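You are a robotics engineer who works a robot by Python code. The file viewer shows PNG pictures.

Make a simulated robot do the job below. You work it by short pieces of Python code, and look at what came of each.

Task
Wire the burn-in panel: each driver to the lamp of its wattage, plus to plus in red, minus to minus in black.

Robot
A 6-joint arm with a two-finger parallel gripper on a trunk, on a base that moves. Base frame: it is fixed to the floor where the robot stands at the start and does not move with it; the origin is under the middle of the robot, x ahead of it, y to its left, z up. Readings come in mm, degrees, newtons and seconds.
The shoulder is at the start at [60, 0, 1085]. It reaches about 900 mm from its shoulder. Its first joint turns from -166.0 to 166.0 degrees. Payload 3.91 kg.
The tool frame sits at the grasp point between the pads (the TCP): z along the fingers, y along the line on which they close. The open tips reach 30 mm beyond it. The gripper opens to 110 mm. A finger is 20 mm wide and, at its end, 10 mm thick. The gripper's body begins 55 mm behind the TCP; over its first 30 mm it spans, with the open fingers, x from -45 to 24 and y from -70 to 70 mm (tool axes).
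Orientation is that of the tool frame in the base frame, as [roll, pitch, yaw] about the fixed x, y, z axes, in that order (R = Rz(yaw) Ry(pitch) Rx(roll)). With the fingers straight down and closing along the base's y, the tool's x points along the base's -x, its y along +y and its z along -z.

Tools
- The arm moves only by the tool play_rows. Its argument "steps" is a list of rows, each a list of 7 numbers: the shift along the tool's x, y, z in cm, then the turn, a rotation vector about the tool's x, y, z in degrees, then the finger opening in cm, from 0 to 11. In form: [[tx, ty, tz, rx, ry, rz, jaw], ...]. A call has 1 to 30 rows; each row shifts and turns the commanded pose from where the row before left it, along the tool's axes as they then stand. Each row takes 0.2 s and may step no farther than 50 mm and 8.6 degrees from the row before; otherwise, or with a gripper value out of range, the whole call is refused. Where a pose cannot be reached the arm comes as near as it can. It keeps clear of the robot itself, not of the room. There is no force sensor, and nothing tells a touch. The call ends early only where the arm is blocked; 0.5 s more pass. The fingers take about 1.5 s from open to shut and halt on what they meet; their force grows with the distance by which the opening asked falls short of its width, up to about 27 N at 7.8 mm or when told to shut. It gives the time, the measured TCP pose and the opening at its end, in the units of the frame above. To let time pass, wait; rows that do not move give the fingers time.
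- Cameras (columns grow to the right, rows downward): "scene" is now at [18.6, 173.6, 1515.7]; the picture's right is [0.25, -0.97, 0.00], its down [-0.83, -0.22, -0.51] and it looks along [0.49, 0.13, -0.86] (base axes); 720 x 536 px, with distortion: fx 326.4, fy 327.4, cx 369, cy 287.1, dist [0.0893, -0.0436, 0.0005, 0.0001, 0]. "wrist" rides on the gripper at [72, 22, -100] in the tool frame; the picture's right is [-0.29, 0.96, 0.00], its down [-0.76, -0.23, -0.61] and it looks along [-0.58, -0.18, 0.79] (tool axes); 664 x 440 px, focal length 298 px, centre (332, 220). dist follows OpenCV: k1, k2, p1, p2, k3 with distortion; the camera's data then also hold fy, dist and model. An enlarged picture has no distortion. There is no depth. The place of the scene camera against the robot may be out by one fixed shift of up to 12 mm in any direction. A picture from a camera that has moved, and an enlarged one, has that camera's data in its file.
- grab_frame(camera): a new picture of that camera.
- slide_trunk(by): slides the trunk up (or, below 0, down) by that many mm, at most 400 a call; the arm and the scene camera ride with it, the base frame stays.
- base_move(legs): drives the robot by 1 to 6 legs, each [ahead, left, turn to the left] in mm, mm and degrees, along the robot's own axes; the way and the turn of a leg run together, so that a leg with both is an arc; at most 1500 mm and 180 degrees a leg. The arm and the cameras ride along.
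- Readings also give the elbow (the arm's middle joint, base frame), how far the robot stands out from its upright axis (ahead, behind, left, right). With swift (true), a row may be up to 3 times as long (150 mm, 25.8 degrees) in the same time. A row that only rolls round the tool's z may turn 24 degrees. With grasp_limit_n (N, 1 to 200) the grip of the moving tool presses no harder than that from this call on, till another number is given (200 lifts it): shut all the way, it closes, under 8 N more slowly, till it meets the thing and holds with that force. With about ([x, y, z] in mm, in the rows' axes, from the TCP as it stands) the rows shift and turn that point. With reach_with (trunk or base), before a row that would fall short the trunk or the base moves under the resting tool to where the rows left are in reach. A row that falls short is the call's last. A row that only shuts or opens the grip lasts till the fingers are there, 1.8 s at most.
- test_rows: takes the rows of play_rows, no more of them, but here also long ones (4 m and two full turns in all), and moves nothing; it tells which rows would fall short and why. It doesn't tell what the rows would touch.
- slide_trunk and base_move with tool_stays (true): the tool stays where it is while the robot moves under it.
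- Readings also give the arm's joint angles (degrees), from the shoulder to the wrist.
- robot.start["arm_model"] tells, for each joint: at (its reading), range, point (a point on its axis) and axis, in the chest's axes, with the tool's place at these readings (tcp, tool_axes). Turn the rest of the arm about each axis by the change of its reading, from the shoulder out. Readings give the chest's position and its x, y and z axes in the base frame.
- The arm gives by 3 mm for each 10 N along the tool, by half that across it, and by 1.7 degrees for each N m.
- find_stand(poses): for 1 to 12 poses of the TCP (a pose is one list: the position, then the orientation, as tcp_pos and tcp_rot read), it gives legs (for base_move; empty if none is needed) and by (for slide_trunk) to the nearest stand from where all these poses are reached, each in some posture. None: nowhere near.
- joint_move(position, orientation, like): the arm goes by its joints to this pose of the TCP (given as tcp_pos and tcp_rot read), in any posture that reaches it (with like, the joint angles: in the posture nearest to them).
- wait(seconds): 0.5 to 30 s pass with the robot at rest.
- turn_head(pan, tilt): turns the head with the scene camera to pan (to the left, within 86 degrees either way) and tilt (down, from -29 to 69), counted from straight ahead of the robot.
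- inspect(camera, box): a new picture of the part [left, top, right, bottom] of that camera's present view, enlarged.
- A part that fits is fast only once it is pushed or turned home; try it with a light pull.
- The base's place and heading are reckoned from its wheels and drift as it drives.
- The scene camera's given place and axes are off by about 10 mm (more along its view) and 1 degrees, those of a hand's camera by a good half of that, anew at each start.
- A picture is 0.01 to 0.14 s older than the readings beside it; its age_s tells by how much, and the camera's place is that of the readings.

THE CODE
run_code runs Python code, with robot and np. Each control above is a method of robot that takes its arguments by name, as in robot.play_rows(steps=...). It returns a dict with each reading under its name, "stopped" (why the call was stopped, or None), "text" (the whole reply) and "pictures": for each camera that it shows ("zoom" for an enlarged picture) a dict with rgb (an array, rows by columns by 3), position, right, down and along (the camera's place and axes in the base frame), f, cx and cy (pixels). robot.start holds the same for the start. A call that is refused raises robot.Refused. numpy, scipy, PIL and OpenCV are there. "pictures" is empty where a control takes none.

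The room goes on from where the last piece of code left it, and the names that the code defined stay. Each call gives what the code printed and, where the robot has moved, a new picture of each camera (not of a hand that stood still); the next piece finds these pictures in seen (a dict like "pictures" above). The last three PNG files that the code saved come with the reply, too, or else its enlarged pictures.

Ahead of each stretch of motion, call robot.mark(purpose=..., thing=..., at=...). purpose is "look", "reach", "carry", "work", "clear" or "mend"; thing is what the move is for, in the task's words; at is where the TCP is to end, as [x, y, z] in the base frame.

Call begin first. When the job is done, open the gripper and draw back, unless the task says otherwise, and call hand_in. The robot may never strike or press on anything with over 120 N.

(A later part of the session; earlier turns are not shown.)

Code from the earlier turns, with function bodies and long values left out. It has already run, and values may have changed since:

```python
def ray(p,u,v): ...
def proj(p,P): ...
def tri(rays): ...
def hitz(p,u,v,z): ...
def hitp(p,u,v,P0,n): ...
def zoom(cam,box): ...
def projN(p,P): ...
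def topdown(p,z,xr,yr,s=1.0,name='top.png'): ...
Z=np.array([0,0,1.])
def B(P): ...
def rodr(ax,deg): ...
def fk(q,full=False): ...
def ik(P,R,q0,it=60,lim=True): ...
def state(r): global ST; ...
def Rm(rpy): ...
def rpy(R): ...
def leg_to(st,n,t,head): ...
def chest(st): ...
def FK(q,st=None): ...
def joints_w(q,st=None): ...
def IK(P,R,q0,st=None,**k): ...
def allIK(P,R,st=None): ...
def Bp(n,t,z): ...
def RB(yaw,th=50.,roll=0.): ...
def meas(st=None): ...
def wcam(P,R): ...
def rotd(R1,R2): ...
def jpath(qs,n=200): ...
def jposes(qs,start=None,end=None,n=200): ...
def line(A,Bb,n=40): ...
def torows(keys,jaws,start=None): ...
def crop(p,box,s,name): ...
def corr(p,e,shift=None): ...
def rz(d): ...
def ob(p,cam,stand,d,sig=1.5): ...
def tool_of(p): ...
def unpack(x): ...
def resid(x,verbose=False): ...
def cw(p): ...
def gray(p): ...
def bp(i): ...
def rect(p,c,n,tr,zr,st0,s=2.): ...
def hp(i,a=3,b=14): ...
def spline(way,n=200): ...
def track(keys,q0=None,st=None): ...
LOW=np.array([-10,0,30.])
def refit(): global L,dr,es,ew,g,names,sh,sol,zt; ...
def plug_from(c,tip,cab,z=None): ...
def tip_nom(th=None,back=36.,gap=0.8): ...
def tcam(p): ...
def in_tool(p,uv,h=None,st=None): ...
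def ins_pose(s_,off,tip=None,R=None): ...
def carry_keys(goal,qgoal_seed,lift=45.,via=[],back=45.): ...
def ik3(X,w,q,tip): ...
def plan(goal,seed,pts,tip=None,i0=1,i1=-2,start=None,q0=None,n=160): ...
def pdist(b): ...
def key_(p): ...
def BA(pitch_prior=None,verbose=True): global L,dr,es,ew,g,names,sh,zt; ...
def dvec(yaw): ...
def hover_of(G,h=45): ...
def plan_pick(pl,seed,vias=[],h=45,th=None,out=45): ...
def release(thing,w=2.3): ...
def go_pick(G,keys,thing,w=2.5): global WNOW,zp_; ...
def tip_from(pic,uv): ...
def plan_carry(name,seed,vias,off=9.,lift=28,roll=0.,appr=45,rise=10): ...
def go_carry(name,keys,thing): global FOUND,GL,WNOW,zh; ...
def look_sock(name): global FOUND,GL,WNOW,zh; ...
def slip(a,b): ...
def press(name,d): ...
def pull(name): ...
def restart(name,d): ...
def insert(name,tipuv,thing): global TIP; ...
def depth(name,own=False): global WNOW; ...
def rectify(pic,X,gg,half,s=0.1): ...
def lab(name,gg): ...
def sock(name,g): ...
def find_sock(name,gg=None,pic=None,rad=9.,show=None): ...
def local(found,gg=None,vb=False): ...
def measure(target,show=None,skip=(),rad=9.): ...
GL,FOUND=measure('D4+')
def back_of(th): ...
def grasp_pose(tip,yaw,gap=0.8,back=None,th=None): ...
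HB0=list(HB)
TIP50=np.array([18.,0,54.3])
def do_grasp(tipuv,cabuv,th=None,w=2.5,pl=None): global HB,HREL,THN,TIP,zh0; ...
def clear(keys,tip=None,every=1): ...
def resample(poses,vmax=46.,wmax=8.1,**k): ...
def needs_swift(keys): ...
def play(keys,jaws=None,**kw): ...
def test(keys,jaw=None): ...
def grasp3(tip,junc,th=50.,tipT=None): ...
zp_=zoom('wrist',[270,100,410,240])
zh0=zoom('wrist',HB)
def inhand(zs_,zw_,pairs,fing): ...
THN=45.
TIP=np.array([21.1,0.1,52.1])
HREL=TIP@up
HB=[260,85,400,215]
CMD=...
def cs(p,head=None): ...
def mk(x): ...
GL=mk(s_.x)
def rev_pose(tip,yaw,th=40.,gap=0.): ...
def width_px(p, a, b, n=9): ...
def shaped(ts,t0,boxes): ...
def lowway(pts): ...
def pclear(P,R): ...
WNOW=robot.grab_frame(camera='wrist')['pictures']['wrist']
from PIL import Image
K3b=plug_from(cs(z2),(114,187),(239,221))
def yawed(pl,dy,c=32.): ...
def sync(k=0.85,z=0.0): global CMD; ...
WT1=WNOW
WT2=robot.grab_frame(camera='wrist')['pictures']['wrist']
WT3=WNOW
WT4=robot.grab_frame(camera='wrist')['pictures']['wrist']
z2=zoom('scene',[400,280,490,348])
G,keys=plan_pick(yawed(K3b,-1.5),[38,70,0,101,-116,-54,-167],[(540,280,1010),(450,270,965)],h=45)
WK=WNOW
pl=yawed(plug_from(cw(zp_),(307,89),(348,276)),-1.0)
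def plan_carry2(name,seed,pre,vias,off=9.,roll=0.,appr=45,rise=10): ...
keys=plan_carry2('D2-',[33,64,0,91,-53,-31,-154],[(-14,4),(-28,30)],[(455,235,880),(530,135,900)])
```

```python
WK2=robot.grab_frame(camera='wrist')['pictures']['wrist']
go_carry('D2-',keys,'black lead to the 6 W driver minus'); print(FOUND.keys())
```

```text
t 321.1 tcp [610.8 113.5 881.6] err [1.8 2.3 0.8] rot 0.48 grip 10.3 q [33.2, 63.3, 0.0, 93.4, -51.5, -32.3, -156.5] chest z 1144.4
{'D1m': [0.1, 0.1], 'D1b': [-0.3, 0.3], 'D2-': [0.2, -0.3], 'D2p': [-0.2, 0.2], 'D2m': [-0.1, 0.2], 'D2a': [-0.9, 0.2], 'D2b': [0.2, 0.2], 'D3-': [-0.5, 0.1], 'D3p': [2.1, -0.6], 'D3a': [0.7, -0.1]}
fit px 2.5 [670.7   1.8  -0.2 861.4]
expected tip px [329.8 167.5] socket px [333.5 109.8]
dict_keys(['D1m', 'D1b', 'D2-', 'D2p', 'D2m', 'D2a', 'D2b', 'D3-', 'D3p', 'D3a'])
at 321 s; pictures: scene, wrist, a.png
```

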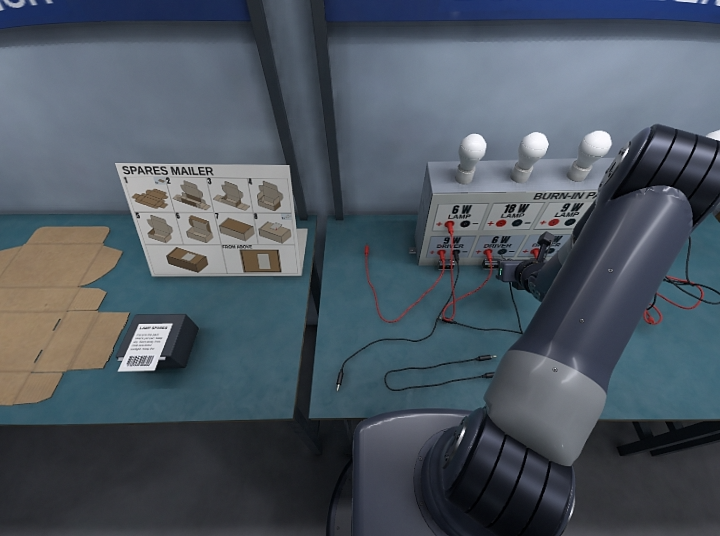

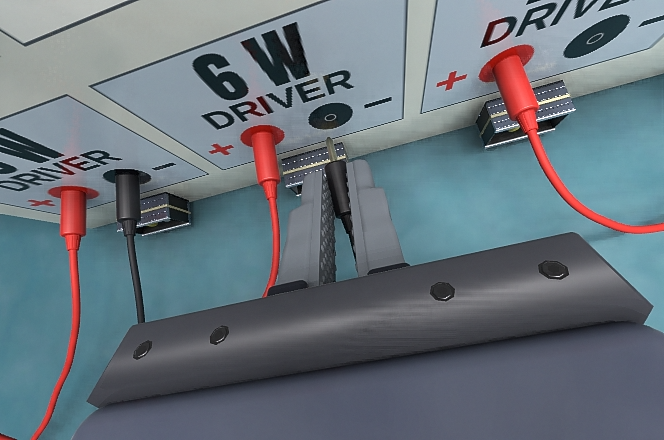

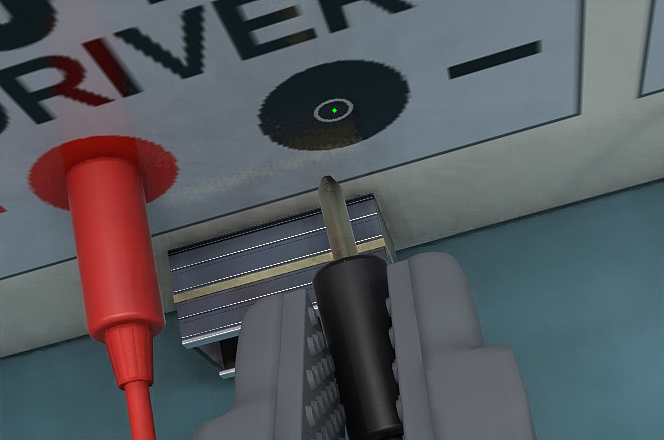

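```python
insert('D2-',(326,177),'black lead in the 6 W driver minus')
```

```text
TIP [16.7 -0.9 52.7] err [-10.5   3.6  -1.1]
t 322.4 tcp [617.5 109.1 882.4] err [1.  1.4 0.5] rot 0.55 grip 10.3 q [33.0, 63.7, 0.0, 91.7, -52.8, -31.5, -154.8] chest z 1144.4
near [-2.8  0.3 -1.1] 10
t 323.3 tcp [625.7 109.3 883.8] err [1.9 1.9 1. ] rot 0.64 grip 10.3 q [32.5, 63.8, 0.0, 90.5, -53.8, -30.8, -153.3] chest z 1144.4
started [4.1 0.1 0.8] 9 slip (0, 0, 1.0)
t 324.3 tcp [637.7 110.2 884. ] err [-5.1  2.9  1.2] rot 0.46 grip 10.3 q [31.4, 64.4, 0.0, 88.1, -55.2, -28.9, -150.3] chest z 1143.1
pressed [16.9  0.3  0.6] 9 slip (0, 0, 1.0)
t 324.9 tcp [637.5 110.3 883.7] err [2.  3.  0.9] rot 0.15 grip 10.3 q [31.6, 64.4, 0.0, 88.5, -54.1, -29.7, -151.5] chest z 1144.6
pulled [16.9  0.3  0.7] 9 slip (0, 0, 1.0)
HOLDS
at 325 s; pictures: scene, wrist, a.png, b.png
```

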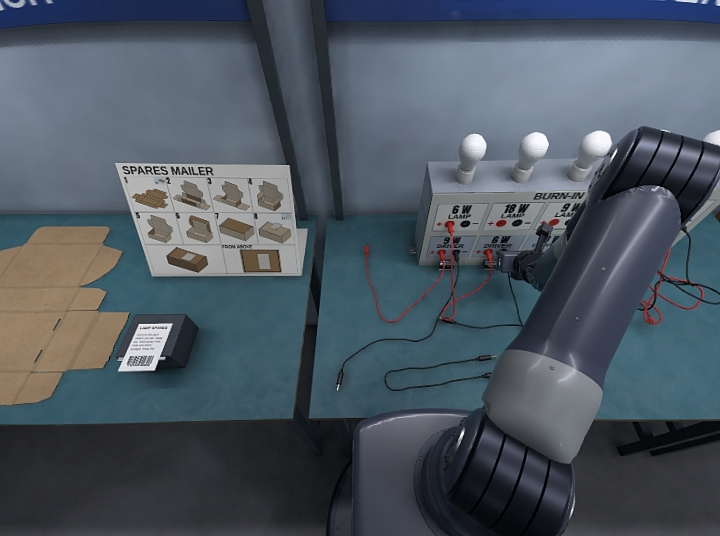

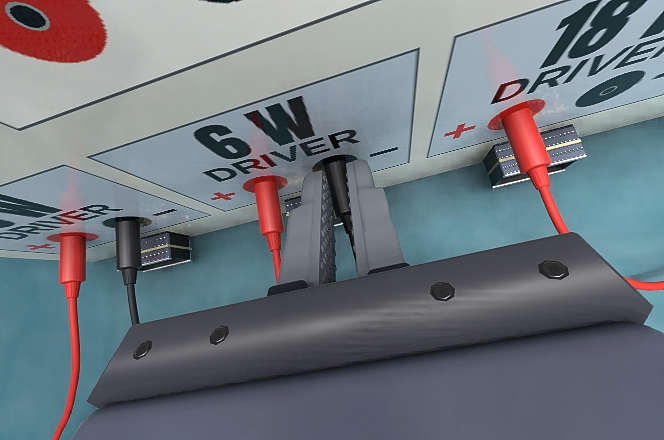

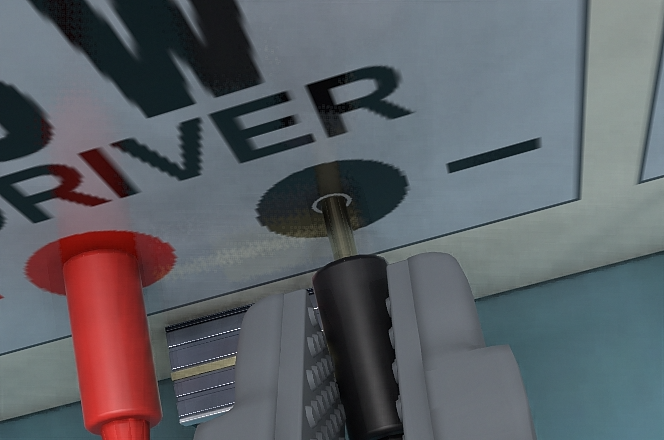

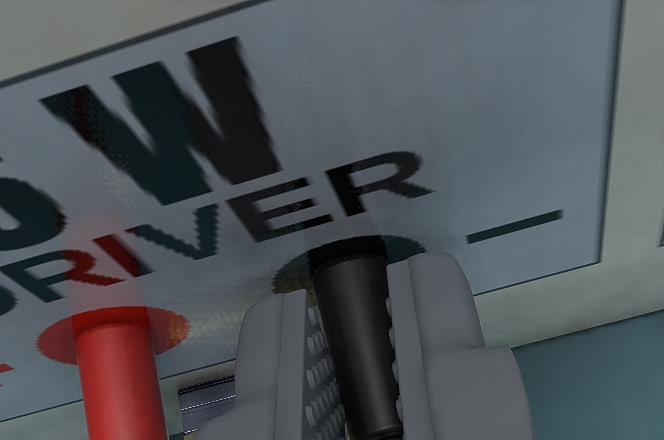

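```python
z2=zoom('scene',[425,290,485,335]); Image.fromarray(np.clip(z2['rgb']*1.2,0,255).astype('uint8')).save('a.png')
Image.fromarray(WK2['rgb'][40:260,360:664]).resize((1216,880),Image.LANCZOS).save('b.png')
```

```text
at 325 s; pictures: a.png, b.png
```

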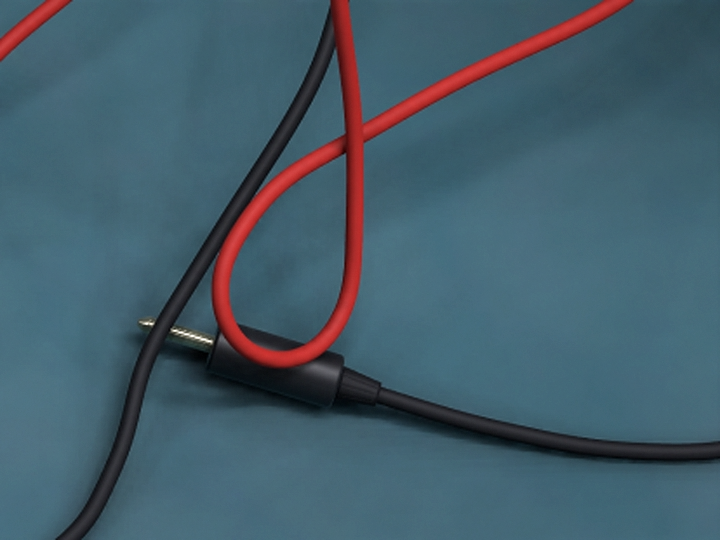

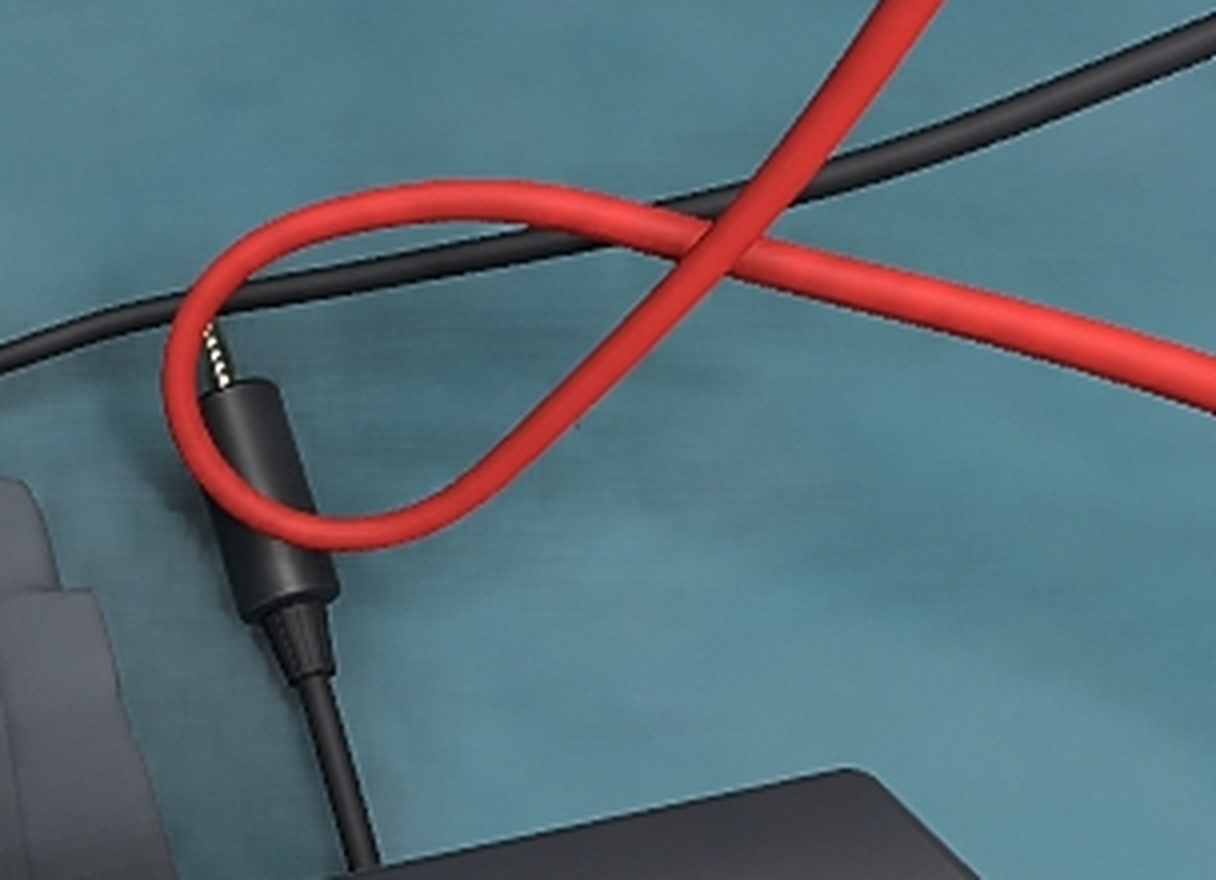

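```python
from scipy.ndimage import distance_transform_edt
def redmask(p):
    a=p['rgb'].astype(float); return (a[...,0]>a[...,1]*1.6+15)&(a[...,0]>a[...,2]*1.5+15)
from scipy.ndimage import gaussian_filter,map_coordinates
def zscan(c,uv,others,zs):
    sc=[]
    ms=[gaussian_filter(redmask(p).astype(float),2.0) for p in others]
    for z_ in zs:
        X=hitz(c,*uv,z_); s=1
        for p,m in zip(others,ms):
            u=proj(cw(p),X); s*=map_coordinates(m,[[u[1]],[u[0]]],order=1,cval=0.5)[0]
        sc.append(s)
    sc=np.array(sc); i=[k for k in range(1,len(zs)-1) if sc[k]>=sc[k-1] and sc[k]>sc[k+1] and sc[k]>0.25]
    return [(B(hitz(c,*uv,zs[k])).round().tolist(),round(sc[k],2)) for k in i]
for uv in [(355,60),(353,200),(349,300),(325,340),(280,357),(235,335),(221,280),(260,200),(330,152),(450,85),(600,12)]:
    print(uv,zscan(cs(z2),uv,[WK,WK2],np.arange(802,930,0.5)))
K3a=plug_from(cs(z2),(138,323),(379,393))
```

```text
(355, 60) [([522.0, 269.0, 868.0], np.float64(0.73)), ([489.0, 284.0, 918.0], np.float64(0.43))]
(353, 200) [([505.0, 265.0, 836.0], np.float64(0.71))]
(349, 300) [([488.0, 266.0, 824.0], np.float64(0.78)), ([467.0, 277.0, 860.0], np.float64(0.27))]
(325, 340) [([478.0, 273.0, 823.0], np.float64(0.78)), ([477.0, 273.0, 826.0], np.float64(0.78))]
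(280, 357) [([485.0, 277.0, 803.0], np.float64(0.89)), ([481.0, 279.0, 809.0], np.float64(0.84)), ([479.0, 281.0, 814.0], np.float64(0.89))]
(235, 335) [([478.0, 293.0, 826.0], np.float64(0.63))]
(221, 280) [([487.0, 296.0, 834.0], np.float64(0.77))]
(260, 200) [([502.0, 287.0, 842.0], np.float64(0.87)), ([456.0, 309.0, 920.0], np.float64(0.38))]
(330, 152) [([518.0, 268.0, 837.0], np.float64(0.92)), ([511.0, 272.0, 848.0], np.float64(0.9)), ([463.0, 295.0, 926.0], np.float64(0.41))]
(450, 85) [([527.0, 243.0, 850.0], np.float64(0.9))]
(600, 12) [([543.0, 208.0, 854.0], np.float64(0.48))]
plug tip [492.2 308.8 805.8] yaw 70.4 len 54.3
at 325 s; pictures: none, as the robot has not moved
```

```python
def plan_to(H,seed,vias,out=45,up=18):
    a_=B(CMD[0]+CMD[1]@LOW-out*CMD[1][:,2]); b_=B(H[0]+H[1]@LOW+up*Z-6*H[1][:,2])
    poses,qs=plan(H,seed,[a_]+list(vias)+[b_],tip=LOW)
    return resample(poses,vmax=42,wmax=7.8)
G=grasp_pose(*K3a,gap=0.2); H=(G[0]-34*dvec(K3a[1])+24*Z,G[1])
keys=plan_to(H,[36,71,0,94,-117,-56,-162],[(545,135,908),(478,195,895)])
clear(keys,LOW,1); print(test(keys,2.3))
```

```text
q from [  32.    64.5    0.    88.7  -54.3  -29.9 -151.5] to [  40.6   67.5    0.    94.2 -122.7  -58.4 -159.9] ik err 0.0 limit margin 12.1
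tip [640. 107. 868.] tilt 50 hand: over bench 68, from panel 20 | arm axis: panel 144 plugs 149 [ -55.  -30. -152.]
tip [615. 107. 886.] tilt 50 hand: over bench 85, from panel 44 | arm axis: panel 168 plugs 178 [ -56.  -32. -153.]
tip [586. 115. 899.] tilt 50 hand: over bench 98, from panel 71 | arm axis: panel 197 plugs 208 [ -66.  -36. -153.]
tip [557. 128. 907.] tilt 50 hand: over bench 105, from panel 96 | arm axis: panel 224 plugs 233 [ -75.  -39. -154.]
tip [532. 143. 908.] tilt 49 hand: over bench 106, from panel 119 | arm axis: panel 245 plugs 250 [ -83.  -43. -155.]
tip [507. 161. 905.] tilt 49 hand: over bench 103, from panel 142 | arm axis: panel 263 plugs 264 [ -91.  -46. -155.]
tip [488. 179. 900.] tilt 49 hand: over bench 99, from panel 159 | arm axis: panel 275 plugs 271 [ -99.  -49. -156.]
tip [478. 194. 895.] tilt 49 hand: over bench 94, from panel 167 | arm axis: panel 276 plugs 269 [-105.  -52. -156.]
tip [474. 208. 887.] tilt 50 hand: over bench 86, from panel 171 | arm axis: panel 271 plugs 260 [-110.  -54. -157.]
tip [470. 222. 874.] tilt 50 hand: over bench 73, from panel 167 | arm axis: panel 263 plugs 247 [-115.  -56. -157.]
tip [468. 233. 859.] tilt 50 hand: over bench 58, from panel 160 | arm axis: panel 253 plugs 231 [-120.  -58. -158.]
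tip [467. 239. 847.] tilt 50 hand: over bench 47, from panel 155 | arm axis: panel 244 plugs 218 [-124.  -60. -158.]
tip [468. 242. 832.] tilt 50 hand: over bench 32, from panel 154 | arm axis: panel 242 plugs 210 [-123.  -59. -159.]
tip [469. 243. 824.] tilt 50 hand: over bench 24, from panel 153 | arm axis: panel 241 plugs 207 [-123.  -58. -160.]
every row is in reach
at 325 s; pictures: scene, wrist
```

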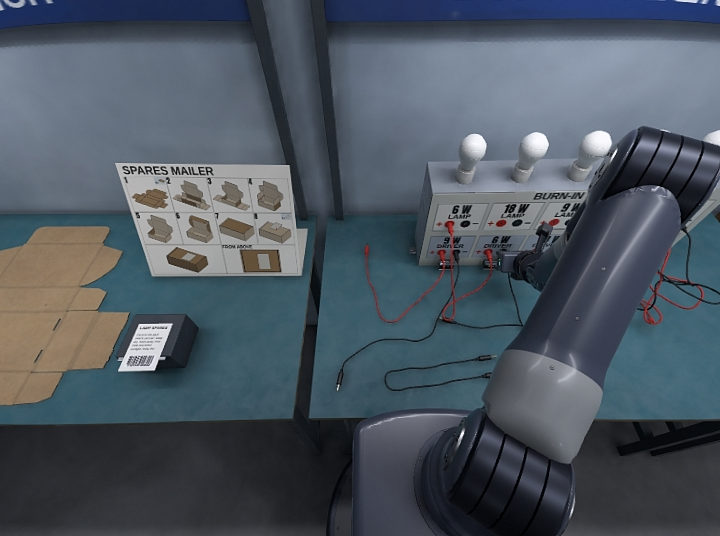

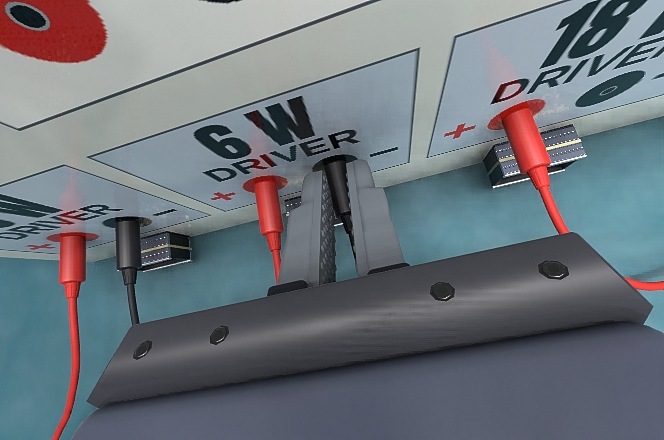

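```python
release('black lead in the 6 W driver minus')
keys=plan_to(H,[36,71,0,94,-117,-56,-162],[(545,135,908),(478,195,895)])
robot.mark(purpose='reach',thing='free end of the 6 W black lead',at=[float(v) for v in G[0]])
play(keys,2.2); WNOW=robot.grab_frame(camera='wrist')['pictures']['wrist']; zp_=zoom('wrist',[240,60,430,230])
Image.fromarray(zp_['rgb']).save('a.png')
```

```text
t 325.6 tcp [638.  109.9 883.8] err [1.  2.6 1. ] rot 0.20 grip 22.7 q [31.6, 64.5, 0.0, 88.4, -54.2, -29.6, -151.3] chest z 1144.6
q from [  31.9   64.6    0.    88.4  -54.4  -29.8 -151.3] to [  40.5   67.4    0.    94.2 -122.7  -58.4 -159.9] ik err 0.0 limit margin 12.1
t 328.8 tcp [464.1 229.4 851.5] err [0.8 1.8 0.1] rot 0.32 grip 22.7 q [40.2, 67.4, 0.0, 94.2, -122.7, -58.4, -159.7] chest z 1144.7
at 329 s; pictures: scene, wrist, a.png
```

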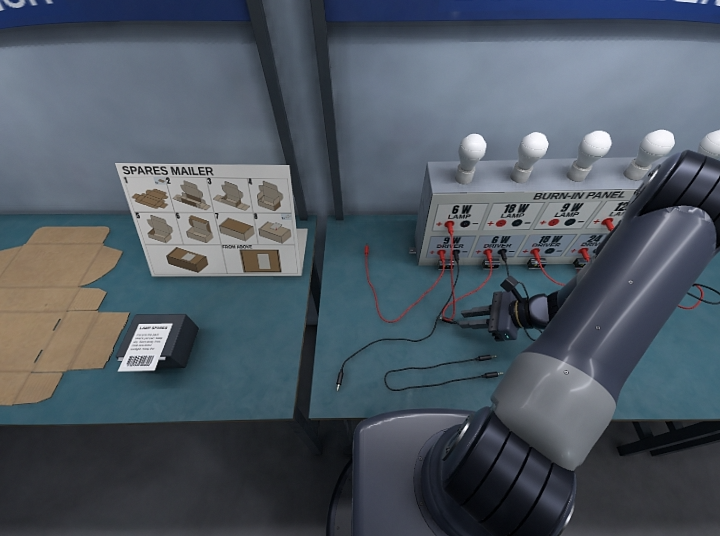

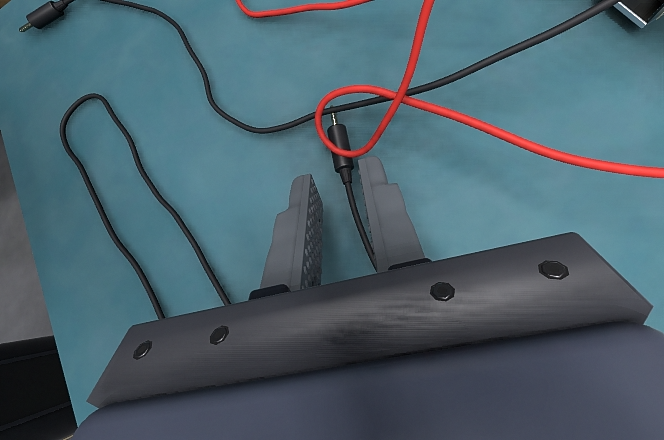

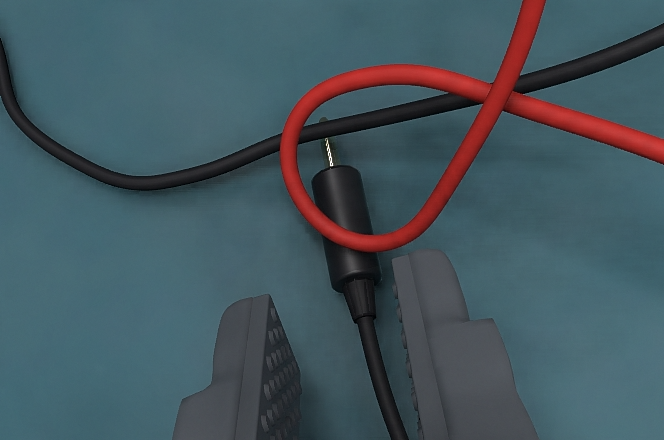

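```python
def after_close(th=50.):
    global HREL,zh0,TIP,THN,HB
    THN=th
    WN=robot.grab_frame(camera='wrist')['pictures']['wrist']
    hs=[806.7-meas()[0][2],805.8-tool_of(WN)[0][2],806.0-CMD[0][2]]; HREL=np.mean(hs); print('axis rel. TCP',np.round(hs,1))
    t=np.radians(THN); up=np.array([np.sin(t),0,-np.cos(t)]); d=np.array([np.cos(t),0,np.sin(t)])
    TIP=LOW+back_of(THN)*d+(HREL-LOW@up)*up
    du=(proj(tcam(WN),TIP)-proj(tcam(WN),TIP50)).round() if THN!=50 else (0,0); HB=[HB0[0]+du[0],HB0[1]+du[1],HB0[2]+du[0],HB0[3]+du[1]]
    zh0=zoom('wrist',HB)
sync(0.8)
pl=plug_from(cw(zp_),(323,118),(365,319)); G=grasp_pose(*pl,gap=0.0,th=50); d_=dvec(pl[1])
play(resample(spline([tuple(CMD),(G[0]-27*d_+6*Z,G[1]),(G[0]-14*d_+2*Z,G[1]),G]),vmax=14),2.2); play([tuple(CMD)],0.0)
after_close(); Image.fromarray(zh0['rgb']).save('a.png')
keys=plan_carry2('L1-',[16,44,0,106,-34,-22,-158],[(-18,3),(-36,26)],[(470,232,900),(510,228,975)],rise=3,roll=3)
clear(keys,None,2); print(test(keys,0.0))
```

```text
sync [0.7 1.4 0. ]
plug tip [493.2 310.  805.8] yaw 69.6 len 54.5
t 330.3 tcp [474.6 262.2 828. ] err [-0.4  1.2  0.8] rot 0.20 grip 22.7 q [35.6, 70.8, 0.0, 94.6, -116.1, -55.3, -162.7] chest z 1144.6
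t 331.1 tcp [474.1 262.6 826.8] err [-0.9  1.5 -0.4] rot 0.29 grip 11.1 q [35.6, 70.8, 0.0, 94.4, -116.2, -55.4, -162.5] chest z 1144.6
axis rel. TCP [-20.1 -21.1 -21.2]
q from [  35.8   70.9    0.    94.7 -115.7  -55.1 -163. ] to [  16.8   42.7    0.   107.9  -38.4  -23.8 -152.7] ik err 0.0 limit margin 9.0
tip [488. 295. 809.] tilt 50 hand: over bench 2, from panel 147 | arm axis: panel 237 plugs 196 [-118.  -56. -162.]
tip [479. 269. 843.] tilt 50 hand: over bench 35, from panel 167 | arm axis: panel 259 plugs 227 [-118.  -57. -160.]
tip [474. 249. 866.] tilt 50 hand: over bench 58, from panel 193 | arm axis: panel 291 plugs 266 [-109.  -54. -160.]
tip [470. 233. 894.] tilt 49 hand: over bench 87, from panel 205 | arm axis: panel 316 plugs 301 [ -99.  -50. -159.]
tip [485. 229. 949.] tilt 48 hand: over bench 144, from panel 199 | arm axis: panel 320 plugs 306 [ -83.  -44. -159.]
tip [540. 232. 975.] tilt 49 hand: over bench 169, from panel 150 | arm axis: panel 275 plugs 263 [ -59.  -36. -158.]
tip [612. 243. 975.] tilt 50 hand: over bench 168, from panel 84 | arm axis: panel 208 plugs 197 [ -38.  -29. -157.]
tip [655. 243. 973.] tilt 50 hand: over bench 165, from panel 41 | arm axis: panel 165 plugs 161 [ -38.  -25. -153.]
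tip [662. 243. 972.] tilt 50 hand: over bench 165, from panel 34 | arm axis: panel 157 plugs 156 [ -38.  -24. -153.]
every row is in reach
at 331 s; pictures: scene, wrist, a.png
```

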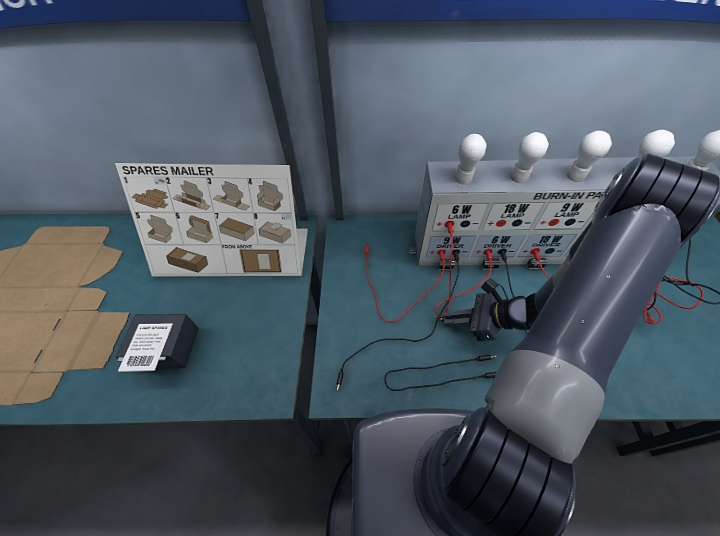

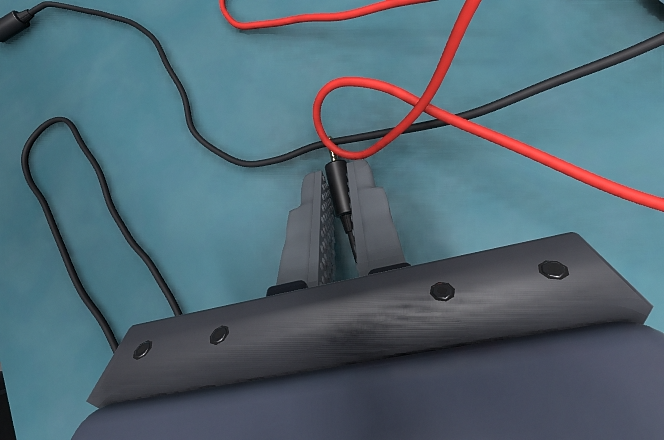

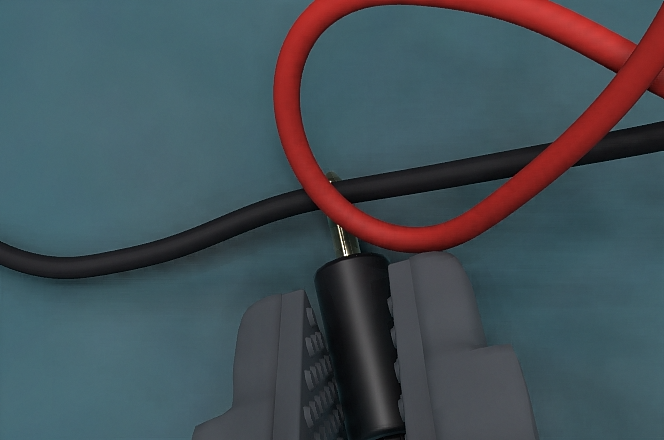

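```python
keys=plan_carry2('L1-',[16,44,0,106,-34,-22,-158],[(-25,3),(-48,7),(-62,36)],[(470,228,900),(510,228,975)],rise=3,roll=3)
t_=test(keys,0.0); print(t_); clear(keys,None,2)
assert 'every row' in t_
go_carry('L1-',keys,'black lead to the 6 W lamp minus'); print(FOUND.keys())
```

```text
q from [  35.8   70.9    0.    94.7 -115.7  -55.1 -163. ] to [  16.8   42.7    0.   107.9  -38.4  -23.8 -152.7] ik err 0.0 limit margin 9.0
every row is in reach
tip [487. 294. 808.] tilt 50 hand: over bench 2, from panel 148 | arm axis: panel 237 plugs 196 [-118.  -56. -162.]
tip [472. 252. 844.] tilt 50 hand: over bench 37, from panel 165 | arm axis: panel 254 plugs 223 [-126.  -60. -158.]
tip [471. 238. 869.] tilt 51 hand: over bench 61, from panel 190 | arm axis: panel 286 plugs 261 [-116.  -57. -158.]
tip [470. 228. 899.] tilt 50 hand: over bench 91, from panel 203 | arm axis: panel 312 plugs 299 [-105.  -53. -158.]
tip [486. 228. 952.] tilt 49 hand: over bench 146, from panel 196 | arm axis: panel 317 plugs 307 [ -88.  -47. -158.]
tip [537. 231. 975.] tilt 49 hand: over bench 169, from panel 153 | arm axis: panel 279 plugs 268 [ -63.  -38. -158.]
tip [610. 243. 975.] tilt 50 hand: over bench 168, from panel 85 | arm axis: panel 209 plugs 198 [ -39.  -29. -157.]
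tip [655. 243. 973.] tilt 50 hand: over bench 165, from panel 41 | arm axis: panel 165 plugs 162 [ -38.  -25. -154.]
tip [662. 243. 972.] tilt 50 hand: over bench 165, from panel 34 | arm axis: panel 157 plugs 156 [ -38.  -24. -153.]
t 334.8 tcp [609.1 243.5 994.3] err [-0.7  1.5  1.1] rot 0.28 grip 11.1 q [17.0, 42.5, 0.0, 107.9, -39.7, -23.8, -151.6] chest z 1144.6
{'L1-': [0.1, 0.1], 'L1p': [-1.9, 0.1], 'L1m': [1.2, -0.5], 'L1a': [-1.3, 0.4], 'L1b': [-0.0, 0.0], 'L2+': [0.3, -0.4], 'L2-': [-0.8, 0.7], 'L2p': [1.6, -0.6], 'L2a': [0.6, -0.2]}
fit px 2.2 [670.5  -0.5  -0.2 860.2]
expected tip px [329.4 166.7] socket px [338.4 104.5]
dict_keys(['L1-', 'L1p', 'L1m', 'L1a', 'L1b', 'L2+', 'L2-', 'L2p', 'L2a'])
at 335 s; pictures: scene, wrist, a.png
```

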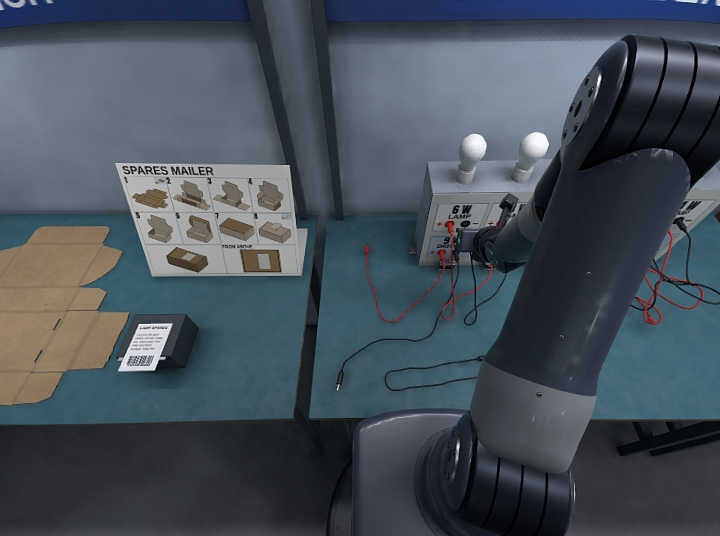

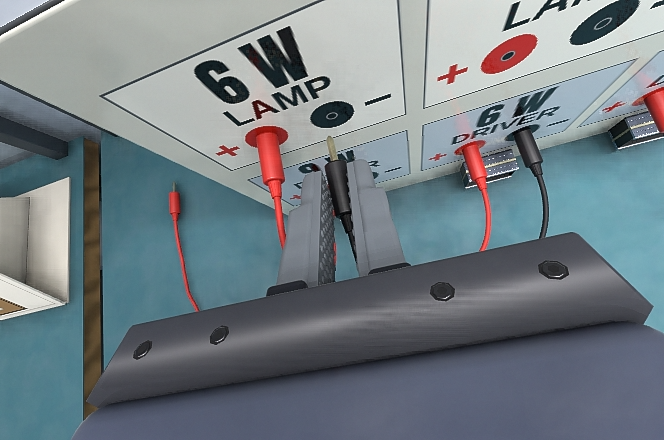

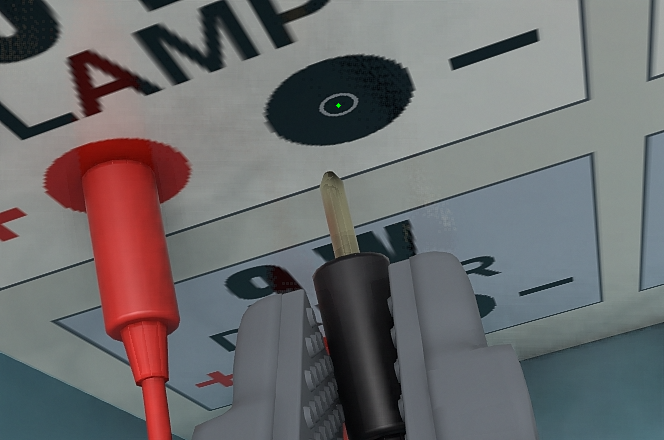

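```python
insert('L1-',(329,172),'black lead in the 6 W lamp minus')
```

```text
TIP [17.2 -0.2 52.9] err [-11.6   3.8   0.9]
t 335.6 tcp [618.2 240.1 991.6] err [-0.2  2.  -0.7] rot 0.36 grip 11.1 q [17.1, 43.5, 0.0, 105.9, -41.5, -23.1, -149.8] chest z 1144.6
near [-2.3 -0.1 -0.3] 9
t 336.4 tcp [624.5 239.3 993.3] err [-0.7  1.1  0.8] rot 0.26 grip 11.1 q [16.8, 43.9, 0.0, 104.7, -42.0, -22.4, -148.8] chest z 1144.7
started [ 4.3 -0.1  0.1] 8 slip (0, 0, 1.0)
t 337.4 tcp [637.8 239.6 993. ] err [-6.5  1.4  0.5] rot 0.62 grip 11.1 q [16.1, 45.0, 0.0, 101.9, -44.6, -20.5, -145.5] chest z 1144.0
pressed [17.4  0.  -0.1] 8 slip (0, 0, 0.99)
t 338.1 tcp [637.5 239.6 992.7] err [2.  1.4 0.2] rot 0.27 grip 11.1 q [16.3, 44.8, 0.0, 102.5, -43.0, -21.3, -147.3] chest z 1143.5
pulled [17.3  0.   0.1] 8 slip (0, 0, 1.0)
HOLDS
at 338 s; pictures: scene, wrist, a.png, b.png
```

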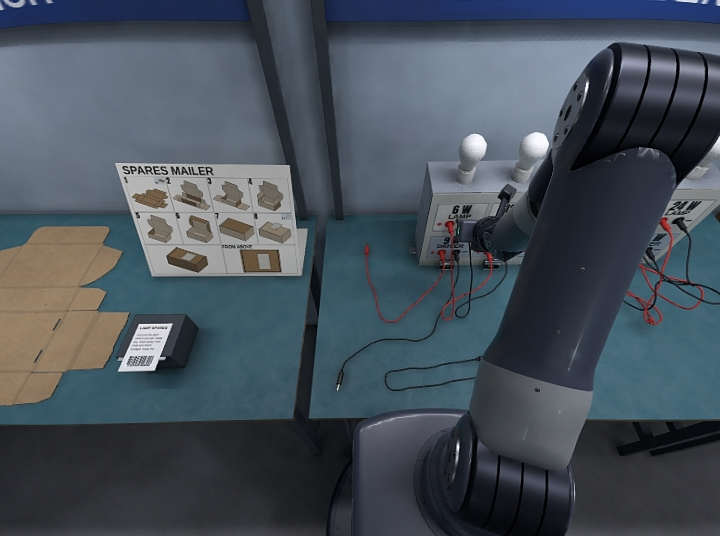

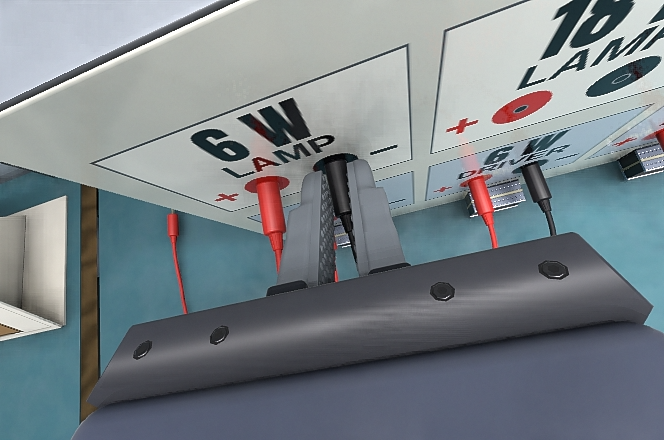

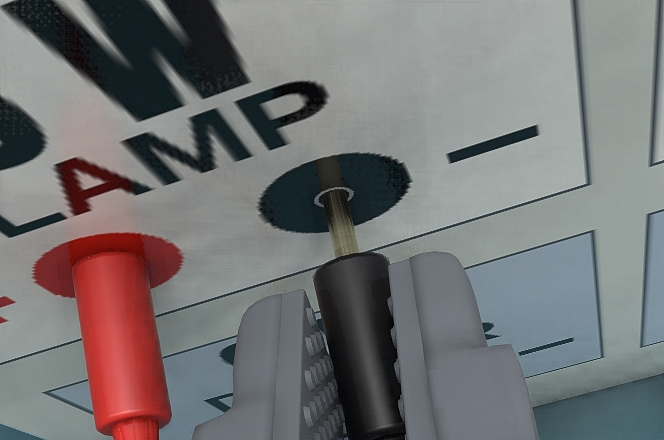

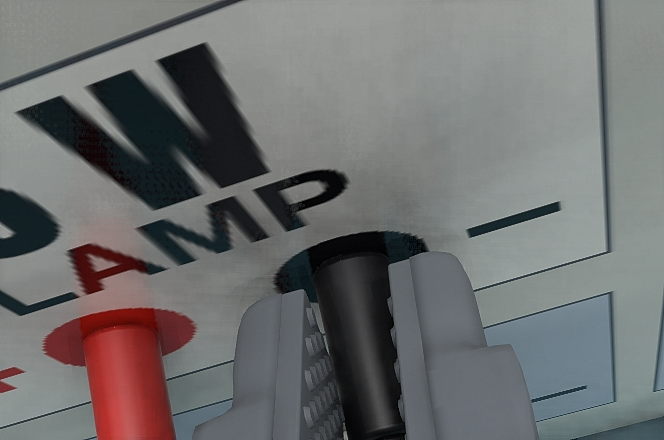

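```python
for uv in [(213,123),(185,143),(160,168),(130,225),(105,275),(82,325)]:
    print('R2',uv,zscan(cw(WT1),uv,[WT2,WT3],np.arange(799,930,0.5)))
for uv in [(50,396),(70,395),(86,395)]:
    print('R2 arc',uv,zscan(cw(WT3),uv,[WT2],np.arange(799,900,0.5)))
for uv in [(45,398),(100,355),(135,300),(155,230),(158,165),(175,110),(210,85),(243,110),(215,136),(150,131),(60,118)]:
    print('24W red',uv,zscan(cw(WT1),uv,[WT2,WT3],np.arange(799,960,0.5)))
print('tip',[ (B(x[0]).round(),np.round(x[1],1)) for x in [tri([ray(cw(WT1),250,106),ray(cw(WT2),193,57),ray(cw(WT3),155,141),ray(cw(WT4),76,98)])]])
Image.fromarray(np.vstack([np.hstack([WT1['rgb'][:,:332],WT2['rgb'][:,:332]]),np.hstack([WT3['rgb'][:,:332],WT4['rgb'][:,:332]])])).resize((1062,1408),Image.LANCZOS).save('a.png')
```

```text
R2 (213, 123) [([484.0, -238.0, 810.0], np.float64(0.99)), ([455.0, -133.0, 922.0], np.float64(0.79))]
R2 (185, 143) [([481.0, -166.0, 887.0], np.float64(0.91))]
R2 (160, 168) [([512.0, -185.0, 863.0], np.float64(0.79))]
R2 (130, 225) []
R2 (105, 275) []
R2 (82, 325) []
R2 arc (50, 396) []
R2 arc (70, 395) []
R2 arc (86, 395) [([615.0, -98.0, 804.0], np.float64(0.85))]
24W red (45, 398) []
24W red (100, 355) [([598.0, -114.0, 856.0], np.float64(0.49))]
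24W red (135, 300) [([575.0, -134.0, 845.0], np.float64(0.7)), ([549.0, -121.0, 874.0], np.float64(0.26)), ([544.0, -117.0, 880.0], np.float64(0.4))]
24W red (155, 230) [([543.0, -165.0, 846.0], np.float64(0.9)), ([536.0, -159.0, 855.0], np.float64(0.57)), ([535.0, -157.0, 858.0], np.float64(0.6))]
24W red (158, 165) [([514.0, -191.0, 860.0], np.float64(0.74))]
24W red (175, 110) [([487.0, -216.0, 860.0], np.float64(0.45))]
24W red (210, 85) [([460.0, -212.0, 862.0], np.float64(0.5)), ([447.0, -135.0, 933.0], np.float64(0.45))]
24W red (243, 110) [([452.0, -183.0, 862.0], np.float64(0.97)), ([442.0, -113.0, 942.0], np.float64(0.43)), ([442.0, -109.0, 946.0], np.float64(0.47))]
24W red (215, 136) [([478.0, -195.0, 846.0], np.float64(0.93)), ([451.0, -108.0, 946.0], np.float64(0.43))]
24W red (150, 131) [([500.0, -197.0, 876.0], np.float64(0.66)), ([492.0, -181.0, 891.0], np.float64(0.59)), ([485.0, -166.0, 905.0], np.float64(0.44))]
24W red (60, 118) []
tip [(array([ 447., -189.,  853.]), array([1.3, 1.8, 2.3, 1.2]))]
at 338 s; pictures: a.png
```

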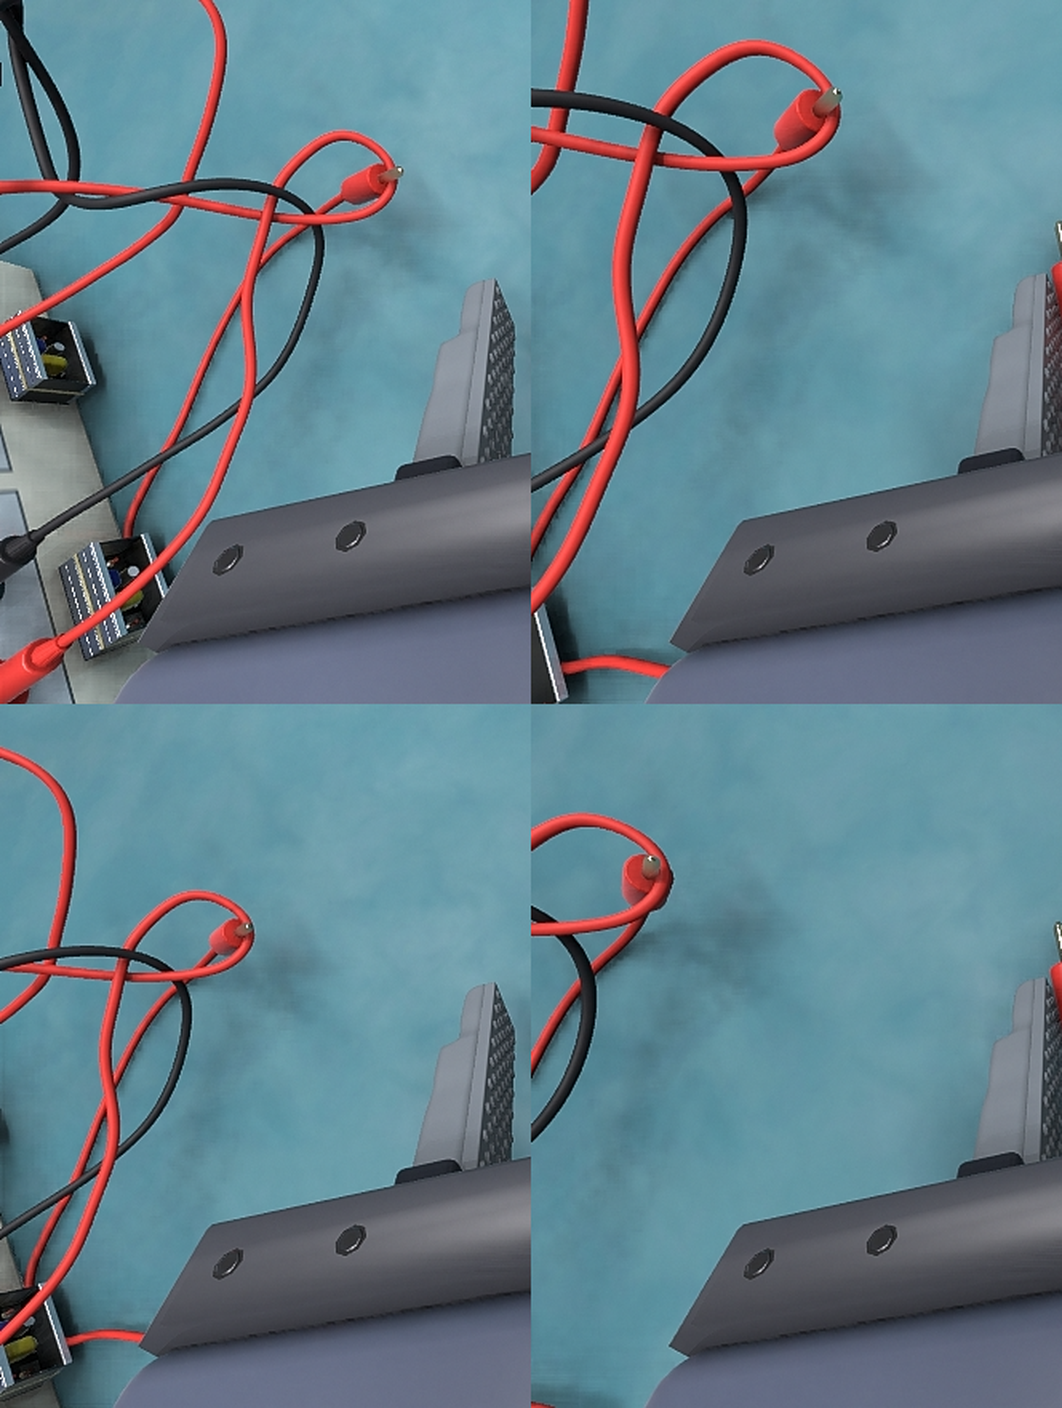

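```python
sc=cs(seen['scene'])
for uv in [(542,267),(550,278),(565,285.5),(575,282),(579,272)]:
    print(uv,[B(hitz(sc,*uv,z_)).round().tolist() for z_ in (803,825,850)])
Rh=RB(0,35); H=(Bp(600,-45,885)-Rh@LOW,Rh)
print([q.round() for q in allIK(*H)])
keys=plan_to(H,[48,60,0,85,-90,-35,-128],[(575,170,1010),(580,20,965)],up=15)
clear(keys,LOW,2); print(test(keys,0.0))
for X in [(600,-45,802),(480,10,802),(370,110,802)]:
    print(X,[q[[0,1,3,4,5,6]].round() for q in allIK(Bp(*X)-Rh@LOW,Rh)])
```

```text
(542, 267) [[659.0, -21.0, 803.0], [642.0, -6.0, 825.0], [623.0, 10.0, 850.0]]
(550, 278) [[619.0, -31.0, 803.0], [604.0, -16.0, 825.0], [586.0, 1.0, 850.0]]
(565, 285.5) [[593.0, -64.0, 803.0], [578.0, -48.0, 825.0], [561.0, -30.0, 850.0]]
(575, 282) [[605.0, -95.0, 803.0], [589.0, -78.0, 825.0], [572.0, -59.0, 850.0]]
(579, 272) [[640.0, -119.0, 803.0], [623.0, -101.0, 825.0], [605.0, -82.0, 850.0]]
[array([  46.,   63.,    0.,   70., -128.,  -32.,  -88.]), array([46., 63.,  0., 70., 52., 32., 92.])]
q from [  16.2   44.6    0.   102.8  -42.3  -21.2 -147.9] to [  46.3   62.9    0.    70.5 -127.8  -31.7  -88.1] ik err 0.0 limit margin 24.1
tip [638. 239. 978.] tilt 50 hand: over bench 177, from panel 22 | arm axis: panel 145 plugs 150 [ -44.  -21. -147.]
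tip [ 586.  206. 1007.] tilt 49 hand: over bench 205, from panel 73 | arm axis: panel 197 plugs 211 [ -59.  -23. -136.]
tip [ 576.  124. 1004.] tilt 48 hand: over bench 202, from panel 82 | arm axis: panel 205 plugs 243 [ -80.  -26. -121.]
tip [578.  46. 977.] tilt 44 hand: over bench 175, from panel 79 | arm axis: panel 195 plugs 247 [-100.  -29. -107.]
tip [588. -26. 936.] tilt 39 hand: over bench 135, from panel 68 | arm axis: panel 173 plugs 177 [-120.  -31.  -93.]
tip [599. -45. 893.] tilt 35 hand: over bench 93, from panel 58 | arm axis: panel 154 plugs 136 [-129.  -32.  -87.]
tip [600. -45. 885.] tilt 35 hand: over bench 85, from panel 57 | arm axis: panel 153 plugs 132 [-128.  -32.  -88.]
every row is in reach
(600, -45, 802) [array([  46.,   73.,   66., -118.,  -28.,  -99.]), array([46., 73., 66., 62., 28., 81.])]
(480, 10, 802) [array([  53.,   65.,   93.,  -88.,  -27., -140.]), array([53., 65., 93., 92., 27., 40.])]
(370, 110, 802) [array([ 59.,  63., 119., 124.,  36.,  -3.])]
at 338 s; pictures: scene, wrist
```

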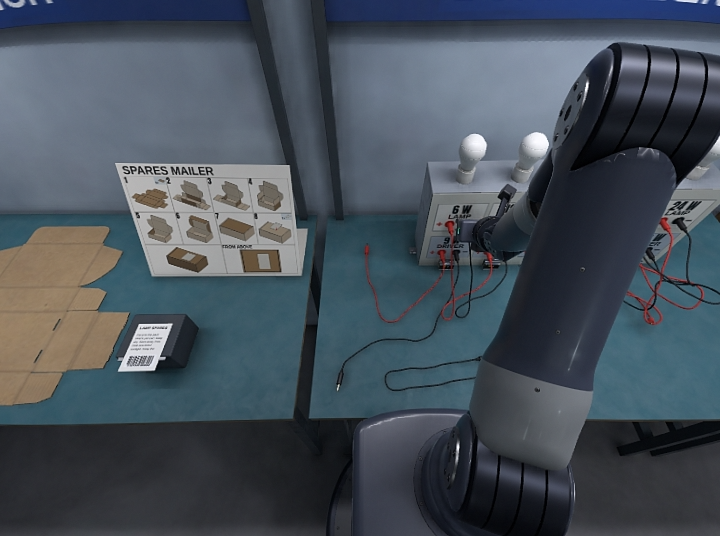

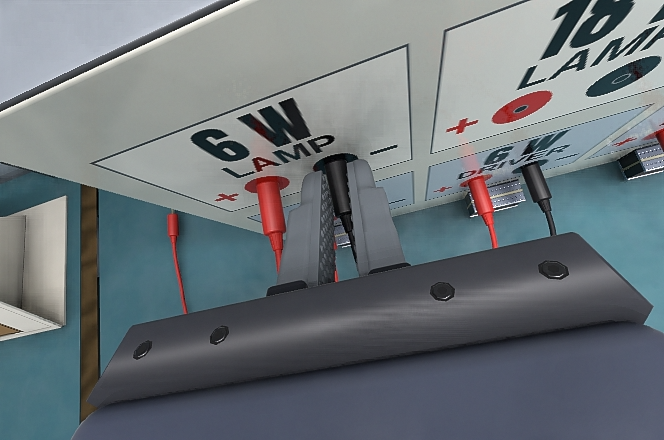

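```python
release('black lead in the 6 W lamp minus')
H=(Bp(612,-55,875)-Rh@LOW,Rh)
keys=plan_to(H,[48,60,0,85,-128,-32,-88],[(575,170,1010),(582,15,960)],up=15)
clear(keys,LOW,3)
robot.mark(purpose='reach',thing='18 W red lead caught under other cables',at=[float(v) for v in Bp(620,-55,802)-Rh@LOW])
play(keys,[2.3]*3+[0.0]*(len(keys)-3))
WH=robot.grab_frame(camera='wrist')['pictures']['wrist']; Image.fromarray(WH['rgb']).resize((1328,880),Image.LANCZOS).save('a.png')
```

```text
t 339.1 tcp [636.9 241.2 992.6] err [-0.1  3.   0.1] rot 0.21 grip 23.3 q [16.2, 44.9, 0.0, 102.6, -42.7, -21.5, -147.5] chest z 1144.7
q from [  16.1   44.9    0.   102.5  -42.1  -21.2 -148.1] to [  46.1   65.8    0.    66.3 -129.5  -32.3  -86. ] ik err 0.0 limit margin 23.9
tip [641. 239. 978.] tilt 50 hand: over bench 176, from panel 19 | arm axis: panel 143 plugs 148 [ -44.  -21. -147.]
tip [ 575.  174. 1010.] tilt 49 hand: over bench 208, from panel 83 | arm axis: panel 207 plugs 227 [ -66.  -24. -131.]
tip [579.  60. 982.] tilt 46 hand: over bench 179, from panel 78 | arm axis: panel 197 plugs 259 [ -94.  -28. -111.]
tip [598. -40. 924.] tilt 39 hand: over bench 123, from panel 58 | arm axis: panel 163 plugs 156 [-122.  -32.  -91.]
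tip [612. -55. 875.] tilt 35 hand: over bench 75, from panel 45 | arm axis: panel 141 plugs 114 [-129.  -32.  -86.]
t 342.1 tcp [604.8 -53.4 905.6] err [1.8 1.6 0.3] rot 0.35 grip 0.0 q [46.1, 65.8, 0.0, 66.1, -129.5, -32.7, -86.0] chest z 1144.7
at 342 s; pictures: scene, wrist, a.png
```

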